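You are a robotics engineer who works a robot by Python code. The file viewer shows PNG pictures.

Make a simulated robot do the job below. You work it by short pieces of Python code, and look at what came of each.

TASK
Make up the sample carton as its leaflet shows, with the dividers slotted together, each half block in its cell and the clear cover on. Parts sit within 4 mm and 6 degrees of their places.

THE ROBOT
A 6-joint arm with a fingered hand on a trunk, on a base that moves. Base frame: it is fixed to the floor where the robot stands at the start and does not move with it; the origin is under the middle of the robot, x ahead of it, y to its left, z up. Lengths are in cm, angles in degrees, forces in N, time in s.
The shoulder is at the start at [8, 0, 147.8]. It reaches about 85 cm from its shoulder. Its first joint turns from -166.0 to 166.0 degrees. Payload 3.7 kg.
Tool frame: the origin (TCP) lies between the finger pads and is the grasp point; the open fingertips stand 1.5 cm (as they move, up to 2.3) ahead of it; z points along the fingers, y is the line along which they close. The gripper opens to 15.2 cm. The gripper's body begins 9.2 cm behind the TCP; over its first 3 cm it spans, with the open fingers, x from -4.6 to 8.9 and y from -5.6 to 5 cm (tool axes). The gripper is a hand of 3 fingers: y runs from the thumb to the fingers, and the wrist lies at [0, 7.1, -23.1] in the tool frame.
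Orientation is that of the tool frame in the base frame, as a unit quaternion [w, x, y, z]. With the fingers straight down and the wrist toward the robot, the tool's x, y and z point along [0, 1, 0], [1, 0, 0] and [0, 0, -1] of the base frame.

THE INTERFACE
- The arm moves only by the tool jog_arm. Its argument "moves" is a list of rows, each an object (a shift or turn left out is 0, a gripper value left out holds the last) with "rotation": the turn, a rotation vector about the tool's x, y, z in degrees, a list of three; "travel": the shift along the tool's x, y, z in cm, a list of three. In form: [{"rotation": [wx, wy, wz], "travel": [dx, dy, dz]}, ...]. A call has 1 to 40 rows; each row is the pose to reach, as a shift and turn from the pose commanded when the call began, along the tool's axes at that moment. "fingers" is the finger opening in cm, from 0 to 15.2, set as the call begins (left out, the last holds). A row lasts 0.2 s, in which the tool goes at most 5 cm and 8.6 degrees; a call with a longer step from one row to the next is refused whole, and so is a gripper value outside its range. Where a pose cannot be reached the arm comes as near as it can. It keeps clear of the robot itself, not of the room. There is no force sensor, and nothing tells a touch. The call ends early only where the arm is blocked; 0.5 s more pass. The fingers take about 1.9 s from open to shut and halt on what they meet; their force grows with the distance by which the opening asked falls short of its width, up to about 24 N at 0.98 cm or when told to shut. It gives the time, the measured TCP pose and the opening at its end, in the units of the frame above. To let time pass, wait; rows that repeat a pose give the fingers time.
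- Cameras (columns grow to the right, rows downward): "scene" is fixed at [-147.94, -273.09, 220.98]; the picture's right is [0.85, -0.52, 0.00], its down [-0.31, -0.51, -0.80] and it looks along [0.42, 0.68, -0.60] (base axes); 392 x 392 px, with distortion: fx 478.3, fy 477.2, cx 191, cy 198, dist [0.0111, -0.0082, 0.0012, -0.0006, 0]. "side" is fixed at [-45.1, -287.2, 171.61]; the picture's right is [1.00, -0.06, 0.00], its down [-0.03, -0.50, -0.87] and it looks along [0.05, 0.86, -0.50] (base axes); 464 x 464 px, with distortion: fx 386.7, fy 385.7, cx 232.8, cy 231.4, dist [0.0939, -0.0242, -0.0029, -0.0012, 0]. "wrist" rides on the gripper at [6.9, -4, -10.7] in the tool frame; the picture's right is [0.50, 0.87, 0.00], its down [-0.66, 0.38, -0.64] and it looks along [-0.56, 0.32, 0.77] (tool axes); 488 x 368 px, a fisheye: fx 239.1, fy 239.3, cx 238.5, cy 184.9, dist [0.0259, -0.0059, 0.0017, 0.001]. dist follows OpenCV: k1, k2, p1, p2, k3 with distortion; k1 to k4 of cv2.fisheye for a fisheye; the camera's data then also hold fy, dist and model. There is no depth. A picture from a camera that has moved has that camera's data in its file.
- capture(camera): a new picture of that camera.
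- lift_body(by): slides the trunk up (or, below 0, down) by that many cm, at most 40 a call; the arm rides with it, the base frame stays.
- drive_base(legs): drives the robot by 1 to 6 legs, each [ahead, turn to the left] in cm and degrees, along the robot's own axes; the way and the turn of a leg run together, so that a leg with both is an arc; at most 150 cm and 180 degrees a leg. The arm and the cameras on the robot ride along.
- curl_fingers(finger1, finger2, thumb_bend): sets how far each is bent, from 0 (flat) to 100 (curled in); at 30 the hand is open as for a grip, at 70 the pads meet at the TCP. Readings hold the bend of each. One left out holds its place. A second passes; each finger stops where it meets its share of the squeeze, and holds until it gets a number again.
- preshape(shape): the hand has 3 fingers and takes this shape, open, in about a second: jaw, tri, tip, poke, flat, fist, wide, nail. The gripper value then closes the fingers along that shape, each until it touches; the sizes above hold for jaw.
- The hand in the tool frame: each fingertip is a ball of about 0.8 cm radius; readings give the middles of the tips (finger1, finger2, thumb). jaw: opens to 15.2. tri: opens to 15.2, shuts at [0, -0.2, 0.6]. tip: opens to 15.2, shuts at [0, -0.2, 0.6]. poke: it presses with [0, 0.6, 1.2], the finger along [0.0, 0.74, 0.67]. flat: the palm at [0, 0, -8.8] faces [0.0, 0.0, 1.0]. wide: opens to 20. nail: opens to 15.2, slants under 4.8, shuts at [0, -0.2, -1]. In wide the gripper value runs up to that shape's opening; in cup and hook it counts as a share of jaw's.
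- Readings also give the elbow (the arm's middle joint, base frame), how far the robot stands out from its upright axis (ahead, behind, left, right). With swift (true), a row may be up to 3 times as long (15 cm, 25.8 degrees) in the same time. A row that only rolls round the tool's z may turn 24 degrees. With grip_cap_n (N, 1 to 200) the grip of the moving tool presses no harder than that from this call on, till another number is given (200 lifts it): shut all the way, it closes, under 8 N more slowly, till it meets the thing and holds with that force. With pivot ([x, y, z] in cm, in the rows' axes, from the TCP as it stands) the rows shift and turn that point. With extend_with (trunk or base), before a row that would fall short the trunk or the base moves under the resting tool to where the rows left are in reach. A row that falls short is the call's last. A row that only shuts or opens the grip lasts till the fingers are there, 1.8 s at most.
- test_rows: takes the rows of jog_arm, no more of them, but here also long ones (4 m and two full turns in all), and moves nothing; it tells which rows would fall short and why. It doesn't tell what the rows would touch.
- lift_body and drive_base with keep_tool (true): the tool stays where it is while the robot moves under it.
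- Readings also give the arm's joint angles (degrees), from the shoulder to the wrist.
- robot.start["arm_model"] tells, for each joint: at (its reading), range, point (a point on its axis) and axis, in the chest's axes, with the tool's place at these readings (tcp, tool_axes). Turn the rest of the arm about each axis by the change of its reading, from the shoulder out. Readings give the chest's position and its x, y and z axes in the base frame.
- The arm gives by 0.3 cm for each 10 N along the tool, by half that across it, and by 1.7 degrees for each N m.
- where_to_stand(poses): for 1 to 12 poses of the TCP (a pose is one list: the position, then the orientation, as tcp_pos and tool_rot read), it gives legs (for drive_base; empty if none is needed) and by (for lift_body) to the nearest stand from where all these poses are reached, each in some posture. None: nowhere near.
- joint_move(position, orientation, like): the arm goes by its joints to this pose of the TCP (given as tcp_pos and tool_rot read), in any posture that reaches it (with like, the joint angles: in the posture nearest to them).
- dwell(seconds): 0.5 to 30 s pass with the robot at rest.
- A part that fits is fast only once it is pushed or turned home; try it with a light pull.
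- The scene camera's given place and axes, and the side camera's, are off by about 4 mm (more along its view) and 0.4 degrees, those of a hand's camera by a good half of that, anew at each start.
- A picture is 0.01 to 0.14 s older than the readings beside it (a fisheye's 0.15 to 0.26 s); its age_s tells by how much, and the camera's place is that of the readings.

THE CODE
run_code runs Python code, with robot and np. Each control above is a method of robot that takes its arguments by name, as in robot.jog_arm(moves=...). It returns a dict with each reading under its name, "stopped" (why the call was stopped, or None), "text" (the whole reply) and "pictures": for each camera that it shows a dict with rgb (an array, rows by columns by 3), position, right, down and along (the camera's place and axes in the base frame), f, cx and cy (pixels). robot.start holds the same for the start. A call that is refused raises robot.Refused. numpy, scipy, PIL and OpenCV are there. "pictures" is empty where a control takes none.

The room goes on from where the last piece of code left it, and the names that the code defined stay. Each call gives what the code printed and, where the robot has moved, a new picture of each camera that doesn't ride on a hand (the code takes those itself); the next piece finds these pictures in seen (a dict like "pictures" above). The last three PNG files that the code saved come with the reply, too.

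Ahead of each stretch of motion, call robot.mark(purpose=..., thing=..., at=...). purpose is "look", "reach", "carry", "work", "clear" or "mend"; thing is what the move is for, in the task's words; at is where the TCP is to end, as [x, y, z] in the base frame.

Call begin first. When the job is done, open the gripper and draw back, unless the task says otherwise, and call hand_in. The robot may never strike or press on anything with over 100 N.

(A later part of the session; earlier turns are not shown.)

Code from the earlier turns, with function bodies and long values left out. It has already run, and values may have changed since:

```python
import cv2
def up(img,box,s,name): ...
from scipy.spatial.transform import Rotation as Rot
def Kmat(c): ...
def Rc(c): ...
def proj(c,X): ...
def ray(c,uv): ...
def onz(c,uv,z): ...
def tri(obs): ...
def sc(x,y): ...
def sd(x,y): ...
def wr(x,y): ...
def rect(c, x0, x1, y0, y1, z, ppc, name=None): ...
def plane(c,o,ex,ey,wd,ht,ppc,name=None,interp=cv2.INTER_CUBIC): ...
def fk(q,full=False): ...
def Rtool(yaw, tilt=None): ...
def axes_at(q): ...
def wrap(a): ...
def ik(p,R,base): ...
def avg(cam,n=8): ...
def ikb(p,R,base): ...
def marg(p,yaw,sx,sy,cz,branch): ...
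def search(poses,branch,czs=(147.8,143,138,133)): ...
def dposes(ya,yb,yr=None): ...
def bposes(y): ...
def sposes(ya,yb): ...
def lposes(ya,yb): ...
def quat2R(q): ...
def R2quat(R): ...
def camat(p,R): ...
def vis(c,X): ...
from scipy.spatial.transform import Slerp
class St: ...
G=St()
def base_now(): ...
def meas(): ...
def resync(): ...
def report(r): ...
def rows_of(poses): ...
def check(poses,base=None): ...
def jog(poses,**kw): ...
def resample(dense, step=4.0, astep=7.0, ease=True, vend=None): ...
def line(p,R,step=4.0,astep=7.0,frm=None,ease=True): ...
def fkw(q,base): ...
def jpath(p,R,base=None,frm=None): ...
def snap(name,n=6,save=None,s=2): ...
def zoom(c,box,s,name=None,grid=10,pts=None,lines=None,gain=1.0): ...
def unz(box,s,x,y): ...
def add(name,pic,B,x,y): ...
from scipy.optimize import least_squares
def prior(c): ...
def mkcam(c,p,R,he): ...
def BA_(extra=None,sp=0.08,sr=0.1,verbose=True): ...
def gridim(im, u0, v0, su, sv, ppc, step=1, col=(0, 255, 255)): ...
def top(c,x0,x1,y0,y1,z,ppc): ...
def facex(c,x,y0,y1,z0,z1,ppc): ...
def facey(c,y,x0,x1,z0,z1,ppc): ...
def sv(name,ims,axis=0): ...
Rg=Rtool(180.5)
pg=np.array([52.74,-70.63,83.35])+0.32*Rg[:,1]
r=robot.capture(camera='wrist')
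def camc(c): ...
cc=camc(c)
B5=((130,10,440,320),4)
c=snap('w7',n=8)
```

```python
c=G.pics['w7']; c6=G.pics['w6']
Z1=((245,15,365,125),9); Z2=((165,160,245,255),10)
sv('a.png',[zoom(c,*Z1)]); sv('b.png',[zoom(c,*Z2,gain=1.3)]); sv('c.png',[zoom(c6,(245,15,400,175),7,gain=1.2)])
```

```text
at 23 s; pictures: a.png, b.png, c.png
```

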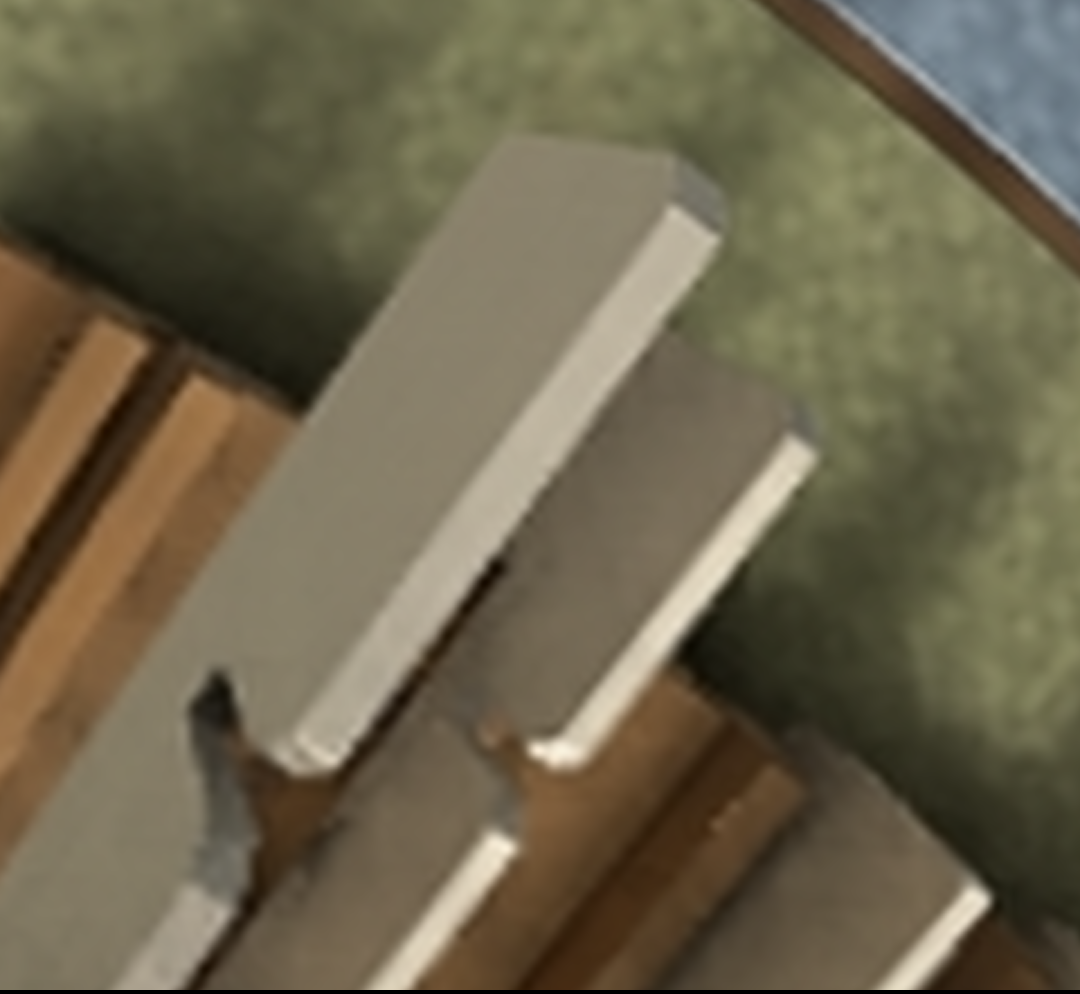

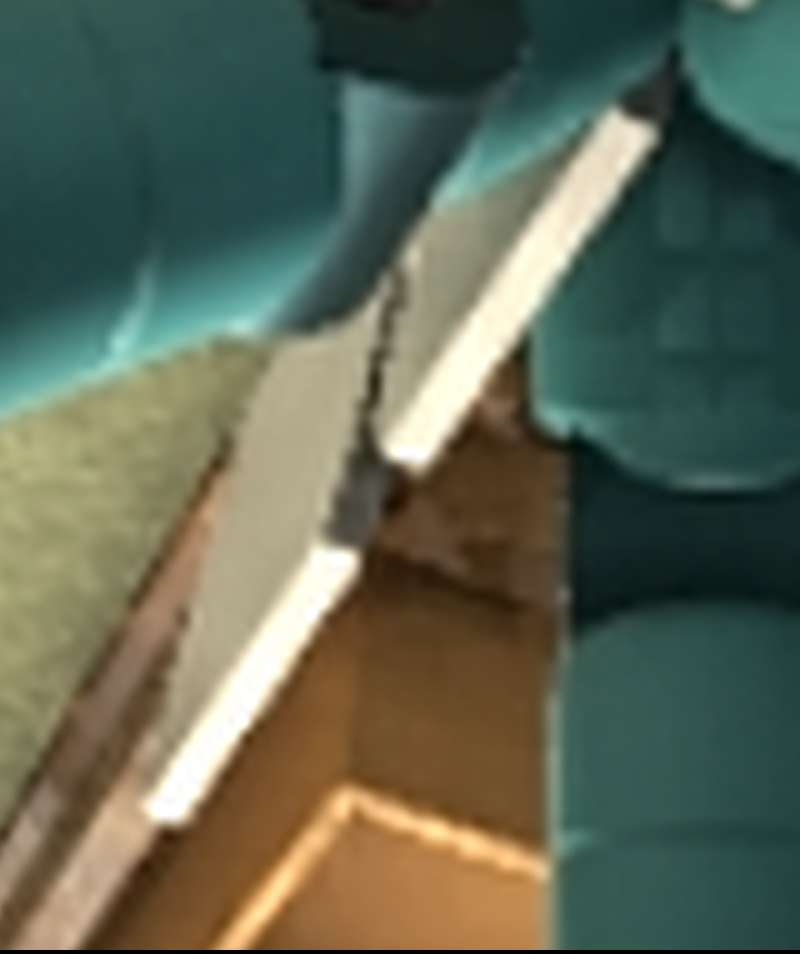

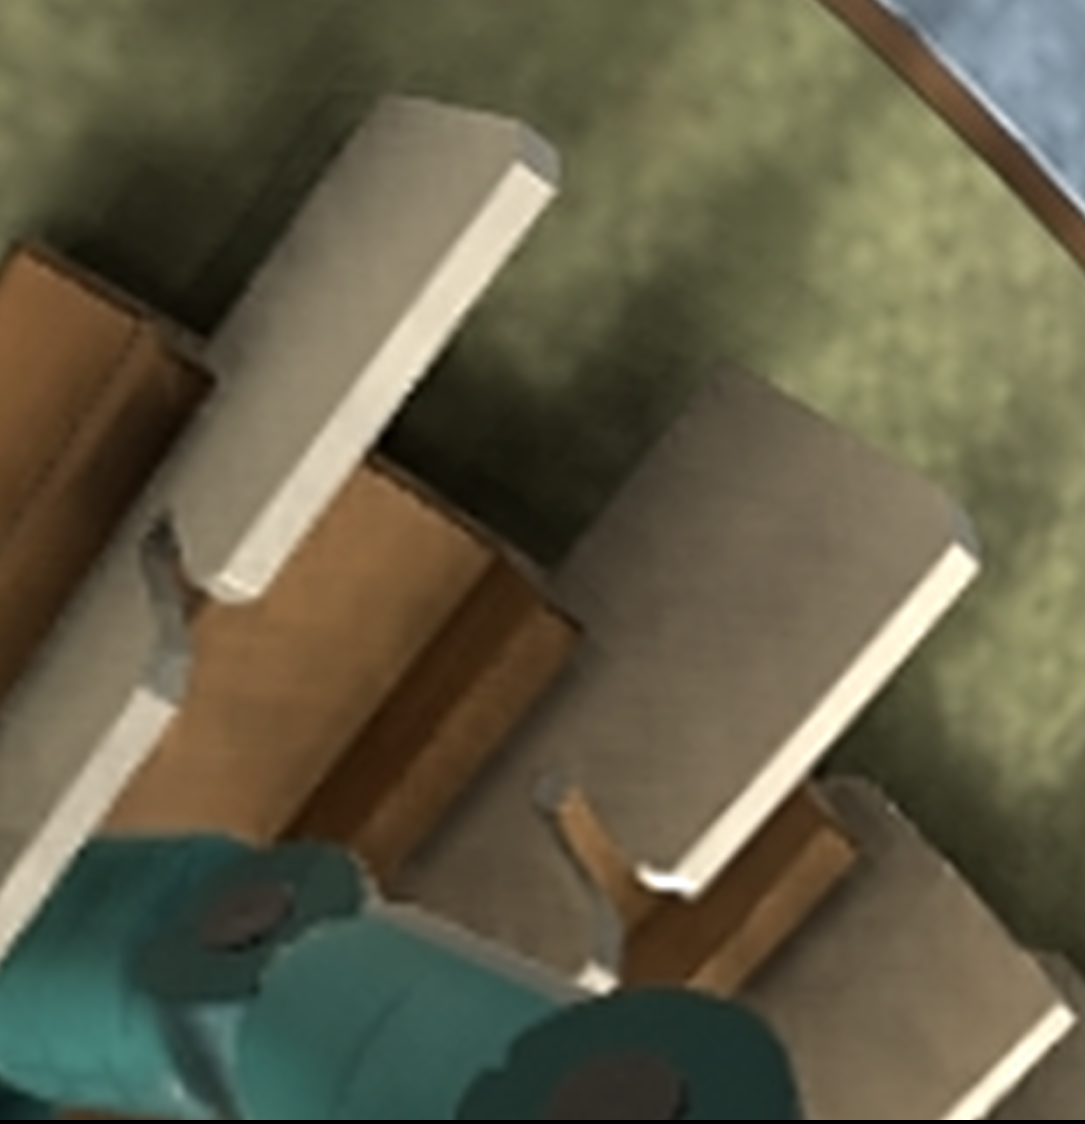

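```python
def camtool():
    return mkcam(G.pics['w7'],np.zeros(3),np.eye(3),G.he)
# plate frame: u along tool x, v along tool y (near face v=-t/2), w down from the top edge
def lp(s,name):
    Lh,ch,cd,H,t,P,fw,sw=s
    d={'e+':(Lh-ch,0),'c+':(Lh,cd),'b+':(Lh,H),'e-':(-Lh+ch,0),'c-':(-Lh,cd),'b-':(-Lh,H),
       's3o':(P+fw,0),'s3i':(P-fw,0),'s1o':(-P-fw,0),'s1i':(-P+fw,0),'s2-':(-fw,0),'s2+':(fw,0)}
    u,w_=d[name[:-1]]; return np.array([u,-t/2 if name[-1]=='n' else t/2,w_])
o7={}
for n,x,y in [('e+n',668,203),('e+f',720,240),('c+n',673,154),('c+f',724,192),('b+n',512,136),('s3on',298,736),('s3of',350,762),('s3in',189,884),('s3if',238,908)]: o7[n]=unz(*Z1,x,y)
for n,x,y in [('e-n',145,815),('e-f',180,826),('s1on',322,543),('s1of',360,551),('s1in',386,458),('s1if',422,471),('s2-n',617,108),('s2-f',658,126)]: o7[n]=unz(*Z2,x,y)
Z3=((245,15,400,175),7)
o6={n:unz(*Z3,x,y) for n,x,y in [('e+n',515,160),('e+f',556,188),('c+n',519,120),('c+f',559,150),('b+n',385,96),('s3on',222,570),('s3of',263,591),('s3in',135,687),('s3if',177,707)]}
o6L1={n:unz(*Z3,x,y) for n,x,y in [('e+n',955,543),('e+f',979,567),('c+n',945,490),('b+n',728,362),('s3on',672,876),('s3of',697,893),('s3in',593,963),('s3if',616,978)]}
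for n,x,y in [('L1b',1010,338),('S3a',635,988),('S3b',1069,598),('S2b',1172,703),('c_fr',262,1124),('c_nr',635,1200),('n_nr',692,1029),('n_fl',75,1140)]: add(n,'w6',B5,x,y)
for n,x,y in [('L1b',818,216),('S3a',589,766),('S3b',896,416),('S2b',1007,514),('S2a',709,816),('c_fr',279,915),('c_nr',603,1020),('c_fl',128,1112),('n_nr',657,879),('n_fl',98,1008)]: add(n,'w7',B5,x,y)
add('S1b','w5',B5,1168,681); add('S1b','w7',B5,1092,595)
BA_(verbose=True)
ct=camtool()
def pose(x): return x[:3],Rot.from_rotvec(np.radians(x[3:6])).as_matrix()
def f(x):
    s=x[:8]; p,R=pose(x[8:14]); r=[(proj(ct,p+R@lp(s,n))[0]-uv)/0.3 for n,uv in o7.items()]
    p,R=pose(x[14:20]); R=Rg@R; r+=[(proj(G.cams['w6'],p+R@lp(s,n))[0]-uv)/0.3 for n,uv in o6L1.items()]
    r+=[(p+R@[s[0]-s[1],0,0]-G.X['L1b'])/0.05,(p+R@[-s[0]+s[1],0,0]-G.X['L1a'])/0.05,x[17:18]/1.0]
    r+=[[(s[5]-3.77)/0.01,(s[7]-0.2),(s[3]-4.5)/0.1]]
    return np.concatenate(r)
s=least_squares(f,np.r_[7.77,0.25,0.6,4.5,0.3,3.77,0.4,0.2,0,-0.35,-0.3,0,0,0,48.73,-70.65,83.65,0,0,0])
print(s.x[:8],s.x[8:14],s.x[14:],np.sqrt(np.diag(np.linalg.inv(s.jac.T@s.jac)))); print(s.fun)
LS=s.x[:8]; HP=s.x[8:14]
```

```text
he [-0.06  0.17 -0.   -0.16 -0.17 -0.26] sd [0.08 0.08 0.22 0.12 0.13 0.11]
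w0 [ 0.    0.01  0.02 -0.01  0.   -0.05]
w1 [ 0.03 -0.02  0.03 -0.02 -0.02 -0.03]
w3 [-0.01  0.01  0.01  0.   -0.    0.05]
w4 [-0.06 -0.05 -0.03 -0.    0.01  0.03]
w5 [ 0.02  0.01  0.01 -0.02  0.    0.04]
w6 [ 0.03 -0.   -0.01 -0.02  0.03 -0.05]
w7 [-0.01  0.04 -0.02  0.02 -0.03  0.05]
c_nr [ 37.25 -56.43  84.12] {'w0': 0.4, 'w4': 0.4, 'w5': 0.2, 'w6': 0.4, 'w7': 0.4}
c_fr [ 48.88 -56.33  84.09] {'w0': 0.3, 'w1': 0.0, 'w3': 0.3, 'w4': 0.3, 'w5': 0.4, 'w6': 0.4, 'w7': 0.1}
L2a [ 52.66 -63.12  83.63] {'w0': 0.5, 'w1': 0.1, 'w3': 0.4, 'w4': 0.2, 'w5': 0.2}
L1a [ 48.62 -63.12  83.6 ] {'w0': 0.6, 'w1': 0.5, 'w3': 0.1, 'w4': 0.1}
S3a [ 44.68 -65.31  83.73] {'w0': 0.2, 'w3': 0.3, 'w4': 0.3, 'w5': 0.3, 'w6': 0.2, 'w7': 0.4}
S2a [ 40.69 -65.32  83.65] {'w0': 0.1, 'w4': 0.3, 'w5': 0.4, 'w7': 0.7}
S1a [ 36.69 -65.35  83.7 ] {'w0': 0.2, 'w4': 0.1}
L2b [ 52.8  -78.22  83.64] {'w0': 0.5, 'w1': 0.2, 'w3': 0.5, 'w4': 0.1, 'w5': 0.1}
L1b [ 48.82 -78.25  83.65] {'w0': 0.1, 'w1': 0.1, 'w3': 0.2, 'w4': 0.3, 'w5': 0.2, 'w6': 0.2, 'w7': 0.1}
S3b [ 44.77 -76.22  83.64] {'w0': 0.4, 'w1': 0.2, 'w4': 0.2, 'w5': 0.3, 'w6': 0.2, 'w7': 0.2}
S2b [ 40.8  -76.22  83.64] {'w0': 0.9, 'w4': 0.2, 'w5': 0.4, 'w6': 0.3, 'w7': 0.1}
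n_nr [ 35.52 -58.38  78.71] {'w0': 0.2, 'w4': 0.4, 'w5': 0.1, 'w6': 0.4, 'w7': 0.4}
c_fl [ 48.68 -39.96  84.07] {'w1': 0.0, 'w4': 0.1, 'w5': 0.1, 'w7': 0.1}
n_fl [ 50.52 -38.1   78.81] {'w1': 0.3, 'w4': 0.2, 'w5': 0.2, 'w6': 0.1, 'w7': 0.7}
L2s1 [ 52.72 -66.83  83.62] {'w4': 0.1, 'w3': 0.1, 'w5': 0.0}
L2s2 [ 52.73 -70.6   83.52] {'w4': 0.5, 'w3': 0.3, 'w5': 0.2}
L2s3 [ 52.77 -74.4   83.48] {'w4': 0.4, 'w3': 0.3, 'w5': 0.2}
L1s1 [ 48.68 -66.87  83.51] {'w4': 0.1, 'w3': 0.1}
L1s2 [ 48.73 -70.62  83.48] {'w4': 0.0, 'w3': 0.0}
L1s3 [ 48.79 -74.43  83.54] {'w4': 0.1, 'w3': 0.1}
S1b [ 36.9  -76.24  83.72] {'w5': 0.1, 'w7': 0.1}
[7.77 0.28 0.52 4.48 0.28 3.79 0.46 0.2 ] [ 0.43 -0.4  -0.52 -3.17 -1.57  0.21] [ 48.72 -70.77  83.63   0.12  -0.06  -0.07] [0.02 0.01 0.03 0.08 0.01 0.01 0.   1.   0.01 0.01 0.02 0.31 0.15 0.07
 0.02 0.01 0.03 0.55 0.18 0.18]
[ 2.47  0.39  0.43 -0.16  1.55  0.5  -0.78 -0.93 -0.9   0.99 -1.46 -0.5
 -3.65  0.76  1.11 -1.5  -0.17 -0.19 -0.28 -0.55  0.05  0.68  0.27 -0.34
  1.12  2.91 -0.45 -3.02  1.53 -1.06 -1.19  0.21  0.53  1.9  -0.25  0.54
 -0.74 -0.   -0.89  0.72  1.14 -1.28 -0.18 -0.5  -0.32 -0.14 -0.13  0.24
  0.84  0.88 -0.52 -0.32 -0.54  0.43 -2.92  0.76  0.12  2.24  0.   -0.15]
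at 23 s; pictures: none, as the robot has not moved
```

```python
ct=camtool()
er=np.array([np.cos(np.radians(30)),np.sin(np.radians(30)),0]); en=np.array([0.5,-0.866,0])
for nm,uv in [('distal closed',unz(*B5,578,553)),('mid closed',unz(*B5,791,657)),('distal 2.8',unz(*B5,686,506)),('mid 2.8',unz(*B5,908,622)),('distal open',wr(781,215)),('mid open',wr(822,320))]:
    dd=ray(ct,uv)[0]; t=(0.9-ct['position']@en)/(dd@en); X=ct['position']+t*dd; print(nm,round(X@er,2),round(X[2],2))
from scipy.ndimage import map_coordinates, gaussian_filter
def lin(c):
    if 'lin' not in c: c['lin']=(c['rgb']/255.)**1.0
    return c['lin']
def handmask(c):
    im=cv2.GaussianBlur(c['rgb'],(3,3),0).astype(float); r,g,b=im[...,0],im[...,1],im[...,2]
    m=((g>r*1.25+3)&(b>r*1.2+3)&(b>0.72*g)&(b<1.25*g)).astype(np.uint8)
    m=cv2.morphologyEx(m,cv2.MORPH_OPEN,np.ones((3,3),np.uint8)); m=cv2.morphologyEx(m,cv2.MORPH_CLOSE,np.ones((7,7),np.uint8))
    return cv2.dilate(m,np.ones((5,5),np.uint8))
def find_edges(c,cam,X,T,rng_=2.0,mask=None,minq=0.02,pol=None):
    uv=proj(cam,X); t=proj(cam,X+0.02*T)-uv; t/=np.linalg.norm(t,axis=1)[:,None]+1e-12; n=np.c_[-t[:,1],t[:,0]]
    ss=np.arange(-rng_-1,rng_+1.01,0.25); im=lin(c); prof=0
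    for a in (-1,0,1):
        q=uv[:,None,:]+ss[None,:,None]*n[:,None,:]+a*t[:,None,:]
        prof=prof+np.stack([map_coordinates(im[...,k],[q[...,1],q[...,0]],order=1,mode='nearest') for k in range(3)],-1)/3
    dv=(prof[:,4:]-prof[:,:-4]); g=np.linalg.norm(dv,axis=2); s2=ss[2:-2]
    if pol is not None:
        sg=np.sign(np.einsum('ij,ij->i',proj(cam,X+0.02*pol)-uv,n)); g=np.where((np.linalg.norm(pol,axis=1)>0)[:,None],np.maximum(dv.sum(2)*sg[:,None],0)/1.7,g)
    g=gaussian_filter(g,(0,1.0))
    i=np.argmax(g*np.exp(-0.5*(s2/(rng_*1.2))**2),1); i=np.clip(i,1,len(s2)-2); k=np.arange(len(i))
    for it in range(3): i=np.clip(i+(g[k,i+1]>g[k,i])*1-(g[k,i-1]>g[k,i])*1,1,len(s2)-2)
    a,b,cc_=g[k,i-1],g[k,i],g[k,i+1]; off=s2[i]+0.25*np.clip(0.5*(a-cc_)/np.minimum(a-2*b+cc_,-1e-9),-1,1)
    ok=(b>minq)&(b>=a)&(b>=cc_)&(uv[:,0]>3)&(uv[:,0]<484)&(uv[:,1]>3)&(uv[:,1]<364)
    if mask is not None:
        u=np.clip(np.round(uv).astype(int),0,[487,367]); ok&=mask[u[:,1],u[:,0]]==0
    return uv+off[:,None]*n,n,ok
def sample(edges,ds=0.25,trim=0.12):
    X=[];T=[];Pl=[];I=[]
    for j,e in enumerate(edges):
        a,b=np.array(e[0],float),np.array(e[1],float); l=np.linalg.norm(b-a); n=e[3] if len(e)>3 else max(1,int(l/ds)); tr=min(trim/l,0.3)
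        for t in (np.linspace(tr,1-tr,n) if n>1 else [0.5]): X.append(a+(b-a)*t); T.append((b-a)/l); Pl.append(e[2] if len(e)>2 and e[2] is not None else (0,0,0)); I.append(j)
    return np.array(X),np.array(T),np.array(Pl,float),np.array(I)
def fit_edges(c,cam,edges,p,R,mask=None,rngs=(2.5,1.5,1.2),prior_sd=(1,1,1,5,5,5),ds=0.25,show=None):
    X,T,Pl,I=sample(edges,ds); x=np.zeros(6); p=np.array(p,float)
    def tf(x): return p+x[:3],Rot.from_rotvec(np.radians(x[3:])).as_matrix()@R
    for rg in rngs:
        pp,RR=tf(x); e,n,ok=find_edges(c,cam,pp+X@RR.T,T@RR.T,rg,mask,pol=Pl@RR.T)
        def f(x):
            pp,RR=tf(x); return np.r_[np.einsum('ij,ij->i',proj(cam,pp+X[ok]@RR.T)-e[ok],n[ok])/0.4,x/np.array(prior_sd)]
        s=least_squares(f,x,loss='cauchy',f_scale=1.0); x=s.x
    res=s.fun[:-6]*0.4; pp,RR=tf(x)
    info={'n':int(ok.sum()),'mad':float(np.median(np.abs(res))),'sd':np.sqrt(np.diag(np.linalg.inv(s.jac.T@s.jac))),'per':[round(float(np.median(res[I[ok]==j])),2) if (I[ok]==j).any() else None for j in range(len(edges))],'pts':e[ok],
          'lines':[(pp+RR@np.array(a[0],float),pp+RR@np.array(a[1],float)) for a in edges]}
    return pp,RR,info
def long_edges(Lh=7.77,ch=0.28,cd=0.52,H=4.48,t=0.29,P=3.78,fw=0.45):
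    E=[]; h=t/2
    for a,b in [(-Lh+ch,-P-fw),(-P+fw,-fw),(fw,P-fw),(P+fw,Lh-ch)]:
        E+=[((a,-h,0),(b,-h,0),(0,1,0)),((a,h,0),(b,h,0),(0,-1,0))]
    for u,sg in [(-Lh+ch,1),(-P-fw,-1),(-P+fw,1),(-fw,-1),(P-fw,-1),(Lh-ch,-1)]: E.append(((u,-h,0),(u,h,0),(sg,0,0),3))
    E+=[((1.5,-h,H),(Lh,-h,H)),((Lh,-h,cd),(Lh,-h,H),None,10),((-Lh,-h,cd),(-Lh,-h,H),None,10),((Lh,-h,cd),(Lh,h,cd),None,2)]
    return E
c=G.pics['w7']; hp,hR=pose(HP)
hp,hR,inf=fit_edges(c,ct,long_edges(),hp,hR,handmask(c))
print(hp,np.degrees(Rot.from_matrix(hR).as_rotvec()),inf['n'],inf['mad'],inf['sd'],inf['per'])
cc=dict(ct); cc['rgb']=c['rgb']; zoom(cc,(160,15,345,255),5,'a.png',lines=inf['lines']);
```

```text
distal closed 2.62 -1.23
mid closed 4.32 -4.28
distal 2.8 3.98 -1.27
mid 2.8 5.39 -4.46
distal open 8.17 -2.02
mid open 7.11 -5.26
[ 0.42 -0.42 -0.56] [-2.54 -1.2   0.21] 142 0.07608878044275563 [0.01 0.01 0.01 0.08 0.13 0.05] [0.06, -0.09, 0.11, -0.16, 0.03, 0.04, 0.04, -0.08, -0.0, 0.11, -0.17, None, 0.04, 0.05, 0.03, 0.01, -0.33, -0.0]
at 23 s; pictures: a.png
```

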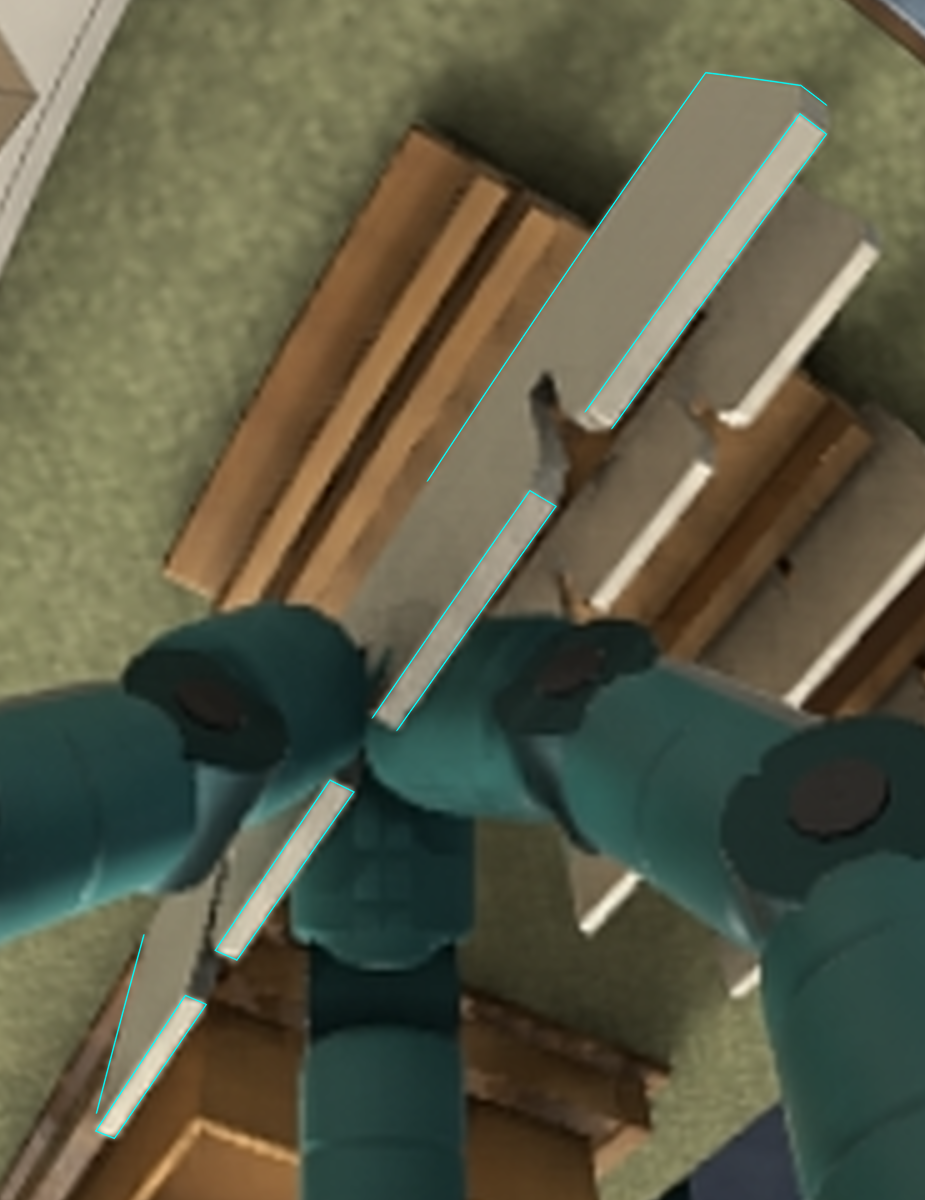

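```python
CP=np.array([43.04,-48.18,84.09]); CY=0.7
def Rz(a): return Rot.from_euler('z',a,degrees=True).as_matrix()
def tool_for(pp,Rp,hp,hR):
    R=Rp@hR.T; return np.array(pp)-R@hp,R
Rp=Rtool(180+CY); pp=CP+Rz(CY)@[-1.89,0,4.48+1.0]
pt,Rt=tool_for(pp,Rp,hp,hR); print(pt)
mid=(G.p+pt)/2+[0,0,1.0]
dense=[((1-t)**2*G.p+2*t*(1-t)*mid+t*t*pt,Slerp([0,1],Rot.from_matrix([G.R,Rt]))(t).as_matrix()) for t in np.linspace(0,1,21)]
rows=resample(dense,step=3.0); print(len(rows),check(rows))
jog(rows); print(G.last['fingertips'])
c=snap('w8',n=10); zoom(c,(130,0,420,300),4,'a.png');
```

```text
[ 40.74 -47.8   88.99]
10 32.2105313073844
t 25.6 stopped None tcp [ 41.77 -49.59  89.28] err [ 1.03 -1.79  0.29] rot err [ 0.22  0.11 -0.25] open 0.41 bend [71.0, 71.0, 68.0] q [-21.0, -21.8, 0.0, 113.2, 30.9, -61.1, 128.7] cz 147.75
[[0.6, 0.31, 0.58], [-0.53, 0.25, 0.48], [-0.02, -1.04, 0.63]]
at 26 s; pictures: scene, side, a.png
```

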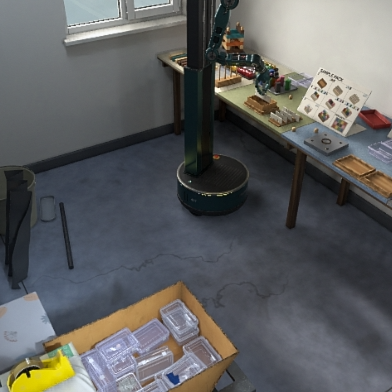

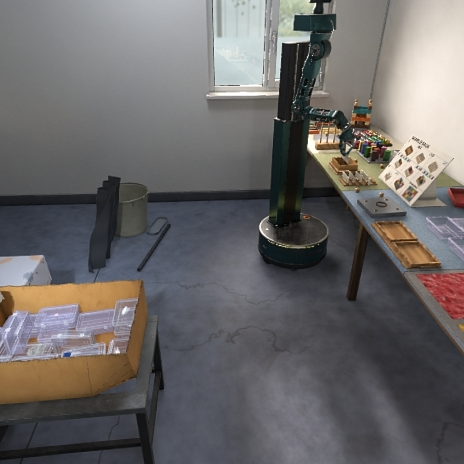

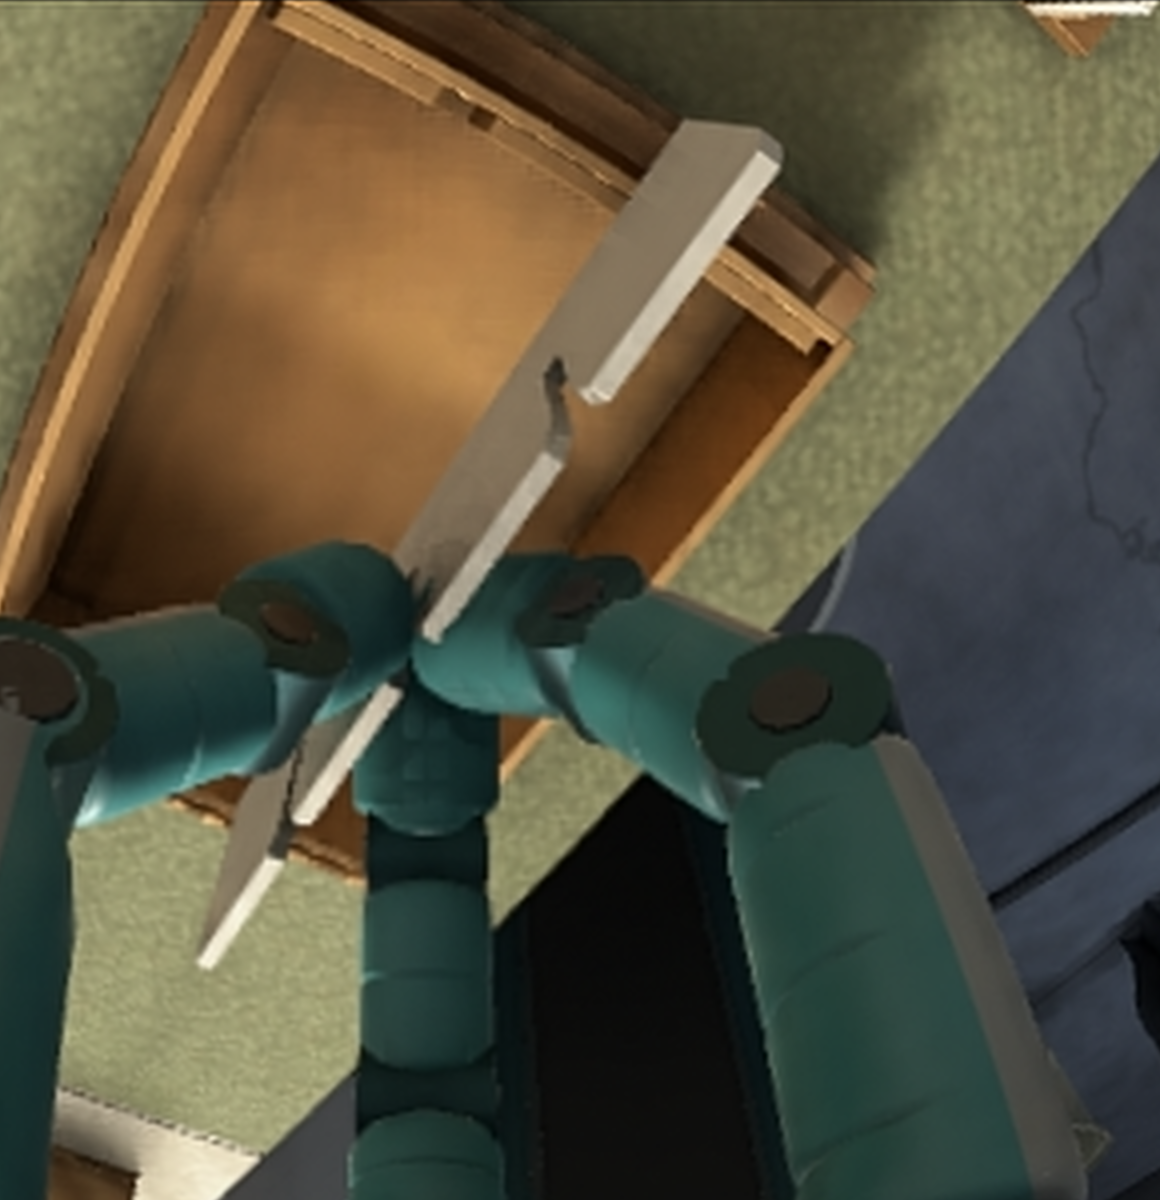

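```python
print(G.last['text'])
print(rows[-2][0],rows[-3][0])
pm,Rm=meas(); sp,sR=G.p.copy(),G.R.copy()
G.p,G.R=pm,Rm
for tgt in (pt,pt+[0,0,-5.5],pt+[3.8,0,0],pt+[3.8,0,-5.5]):
    print(tgt,robot.test_rows(moves=rows_of([(tgt,Rt)]))['text'])
G.p,G.R=sp,sR
```

```text
t: 25.6
tcp_pos: [41.77, -49.59, 89.28]
tool_rot: [-0.009, 0.711, -0.703, 0.021]
opening: 0.41
shape: jaw
bend: [71.0, 71.0, 68.0]
fingertips: [[0.6, 0.31, 0.58], [-0.53, 0.25, 0.48], [-0.02, -1.04, 0.63]]
joint angles: [-21.0, -21.8, 0.0, 113.2, 30.9, -61.1, 128.7]
elbow: [14.6, -31.69, 114.7]
out of reach, approached as far as the arm can: row 9 (row 9: the arm would meet the robot's body; short by 0.5 cm and 0.0 degrees)
joints allow a turn about the tool's z of: [0.0, -80.0]
trunk travel left (down, up): [-83.9, 0.1]
robot x, y, heading: [17.59, -31.1, -63.4]
stands out: [38.2, 26.8, 30.4, 30.4]
chest position: [17.71, -30.79, 147.75]
chest axes: [[0.4474, -0.8943, -0.0002], [0.8943, 0.4474, 0.0], [0.0001, -0.0002, 1.0]]
[ 41.39 -49.06  89.14] [ 42.68 -51.59  89.41]
[ 40.74 -47.8   88.99] would fall short: row 1 (row 1: the arm would meet the robot's body; short by 2.1 cm and 0.0 degrees; the last pose is in reach with the trunk moved by -15.0 cm; with extend_with the robot looks for a place from which the rows are in reach)
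fingertips at the last pose, as now bent (base frame): [[40.3, -48.3, 88.4], [40.2, -47.1, 88.4], [41.7, -47.7, 88.4]]
[ 40.74 -47.8   83.49] would fall short: row 1 (row 1: the arm would meet the robot's body; short by 5.8 cm and 0.0 degrees; no clear posture reaches the last pose from here; it does with the base 10.0 cm ahead and 0.0 to the left; it does with the tool turned by [-11.0, 10.0, -1.0] degrees about the base axes; with extend_with the robot looks for a place from which the rows are in reach)
fingertips at the last pose, as now bent (base frame): [[40.3, -48.4, 82.9], [40.2, -47.2, 82.9], [41.7, -47.7, 82.9]]
[ 44.54 -47.8   88.99] every row is in reach
fingertips at the last pose, as now bent (base frame): [[44.1, -48.3, 88.4], [44.0, -47.1, 88.4], [45.5, -47.7, 88.4]]
[ 44.54 -47.8   83.49] every row is in reach
fingertips at the last pose, as now bent (base frame): [[44.1, -48.3, 82.9], [44.0, -47.1, 82.9], [45.5, -47.7, 82.8]]
at 26 s; pictures: scene, side
```

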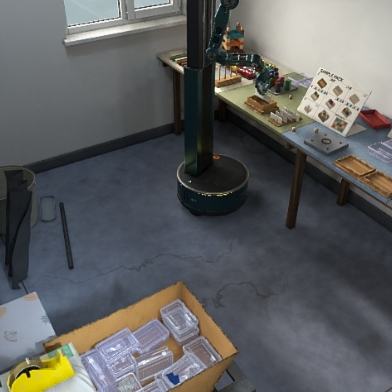

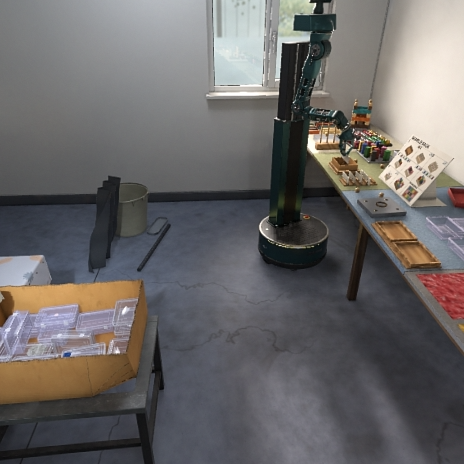

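```python
c=G.pics['w8']; G.p,G.R=prior(c)
hp,hR,inf=fit_edges(c,camtool(),long_edges(),hp,hR,handmask(c)); print(hp,np.degrees(Rot.from_matrix(hR).as_rotvec()),inf['mad'])
pp=CP+Rz(CY)@[1.89,0,4.48+0.6]
pt,Rt=tool_for(pp,Rp,hp,hR); print(pt)
robot.mark(purpose='carry',thing='long divider',at=[float(pt[0]),float(pt[1]),83.4])
_report=report
def report(r):
    _report(r)
    for l in r['text'].split('\n'):
        if 'reach' in l or 'block' in l or 'short' in l or 'stop' in l: print('!!',l)
jog(line(pt,Rt,step=1.2))
c=snap('w9',n=12); zoom(c,(130,0,420,300),4,'a.png'); zoom(c,(240,0,400,130),8,'b.png');
```

```text
[ 0.42 -0.43 -0.54] [-2.88 -1.18  0.21] 0.10582905248907067
[ 44.52 -47.76  88.6 ]
t 26.8 stopped None tcp [ 44.46 -48.02  88.48] err [-0.06 -0.26 -0.12] rot err [-0.06  0.21  0.3 ] open 0.41 bend [71.0, 71.0, 68.0] q [-30.9, -19.8, 0.0, 110.2, 26.2, -55.3, 137.6] cz 147.75
at 27 s; pictures: scene, side, a.png, b.png
```

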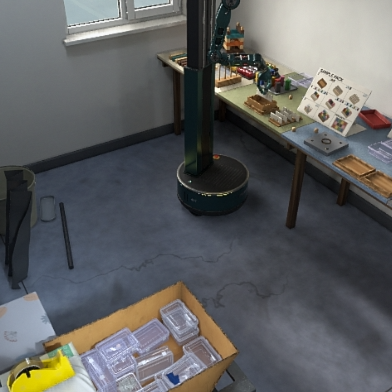

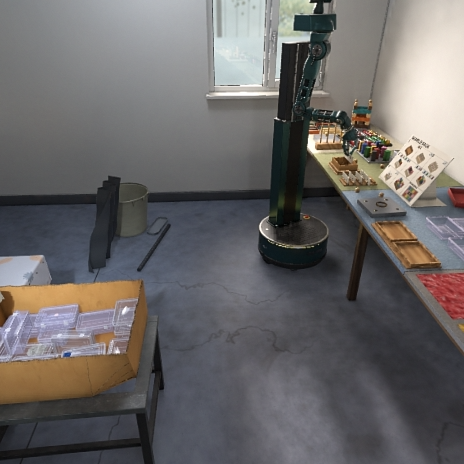

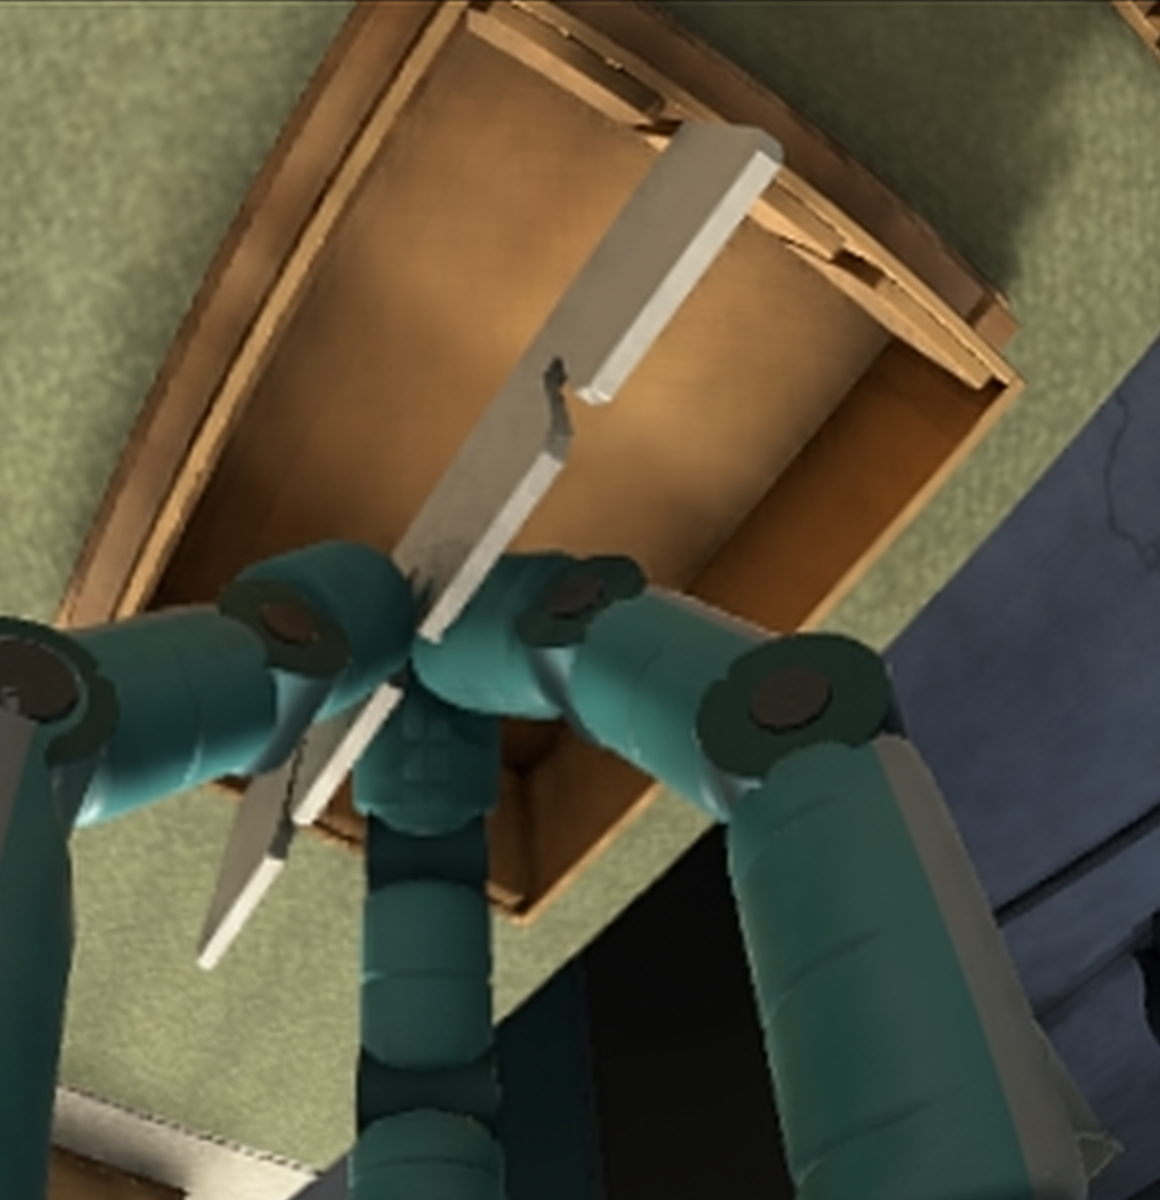

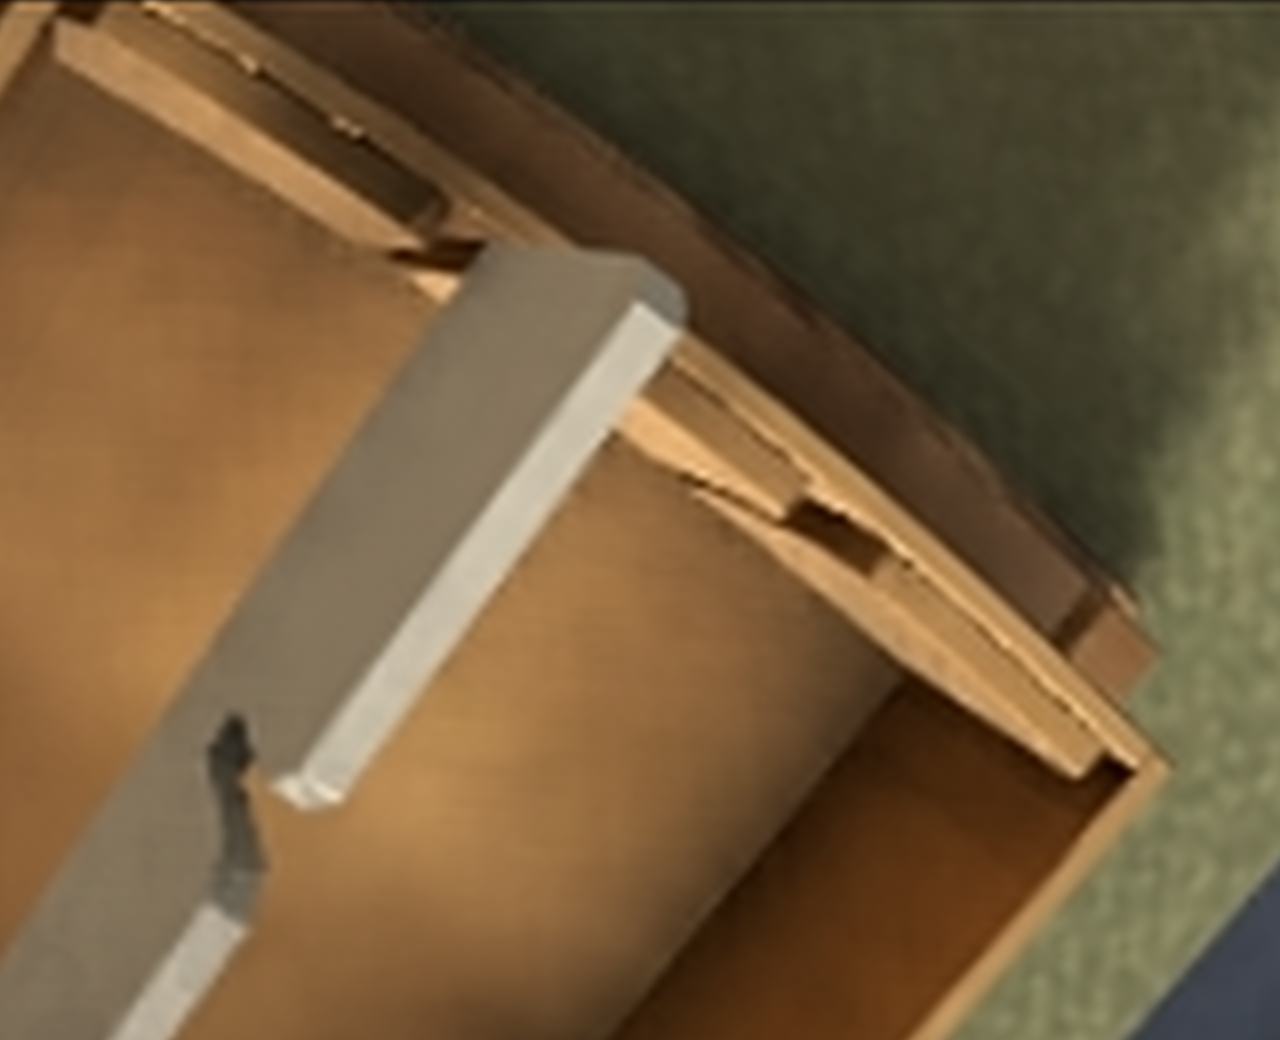

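```python
def carton_edges(ox=5.8,oy=8.15,t=0.28):
    ix,iy=ox-t,oy-t
    return [((ox,-oy,0),(ox,oy,0),(-1,0,0)),((ix,-iy,0),(ix,iy,0),(1,0,0)),((-ox,-oy,0),(-ox,oy,0)),((-ix,-iy,0),(-ix,iy,0),(-1,0,0)),
            ((-ox,-oy,0),(ox,-oy,0),(0,1,0)),((-ox,oy,0),(ox,oy,0))]
def polymask(cam,P3,m=None,dil=5):
    m=np.zeros((368,488),np.uint8) if m is None else m.copy(); q=np.zeros_like(m)
    pts=np.vstack([np.linspace(P3[i],P3[(i+1)%len(P3)],10) for i in range(len(P3))])
    cv2.fillPoly(q,[np.round(proj(cam,pts)).astype(np.int32)],1)
    return m|cv2.dilate(q,np.ones((dil,dil),np.uint8))
def platemask(c,hp,hR,Lh):
    m=handmask(c)
    for v in (-0.15,0.15): m=polymask(camtool(),np.array([hp+hR@[u,v,w_] for u,w_ in [(-Lh,0),(Lh,0),(Lh,4.5),(-Lh,4.5)]]),m)
    return m
ims=[]
for k in ('w8','w9'):
    c=G.pics[k]; cam=camc(c)
    p,R,inf=fit_edges(c,cam,carton_edges(),CP,Rz(CY),platemask(c,hp,hR,7.8),rngs=(4,2.5,1.5),prior_sd=(0.3,0.3,0.15,0.2,0.2,0.4))
    print(k,p,np.degrees(Rot.from_matrix(R).as_rotvec()),inf['n'],inf['mad'],inf['per'],inf['sd'])
    ims.append(gridim(plane(cam,p+R@[7,9,0],-R[:,1],-R[:,0],18,14,50,None,cv2.INTER_LANCZOS4),9,7,-1,-1,50))
sv('a.png',ims); zoom(cam,(130,0,420,300),4,'b.png',lines=inf['lines']);
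```

```text
w8 [ 43.1  -48.28  84.1 ] [-0.94 -0.    0.29] 207 0.14571105342655816 [0.02, -0.04, -0.29, 0.33, 0.06, -0.26] [0.01 0.01 0.02 0.12 0.19 0.05]
w9 [ 43.1 -48.3  84.1] [0.18 0.01 0.58] 214 0.07005892765526847 [0.02, -0.0, -0.04, 0.06, -0.03, -1.24] [0.   0.01 0.02 0.11 0.19 0.04]
at 27 s; pictures: a.png, b.png
```

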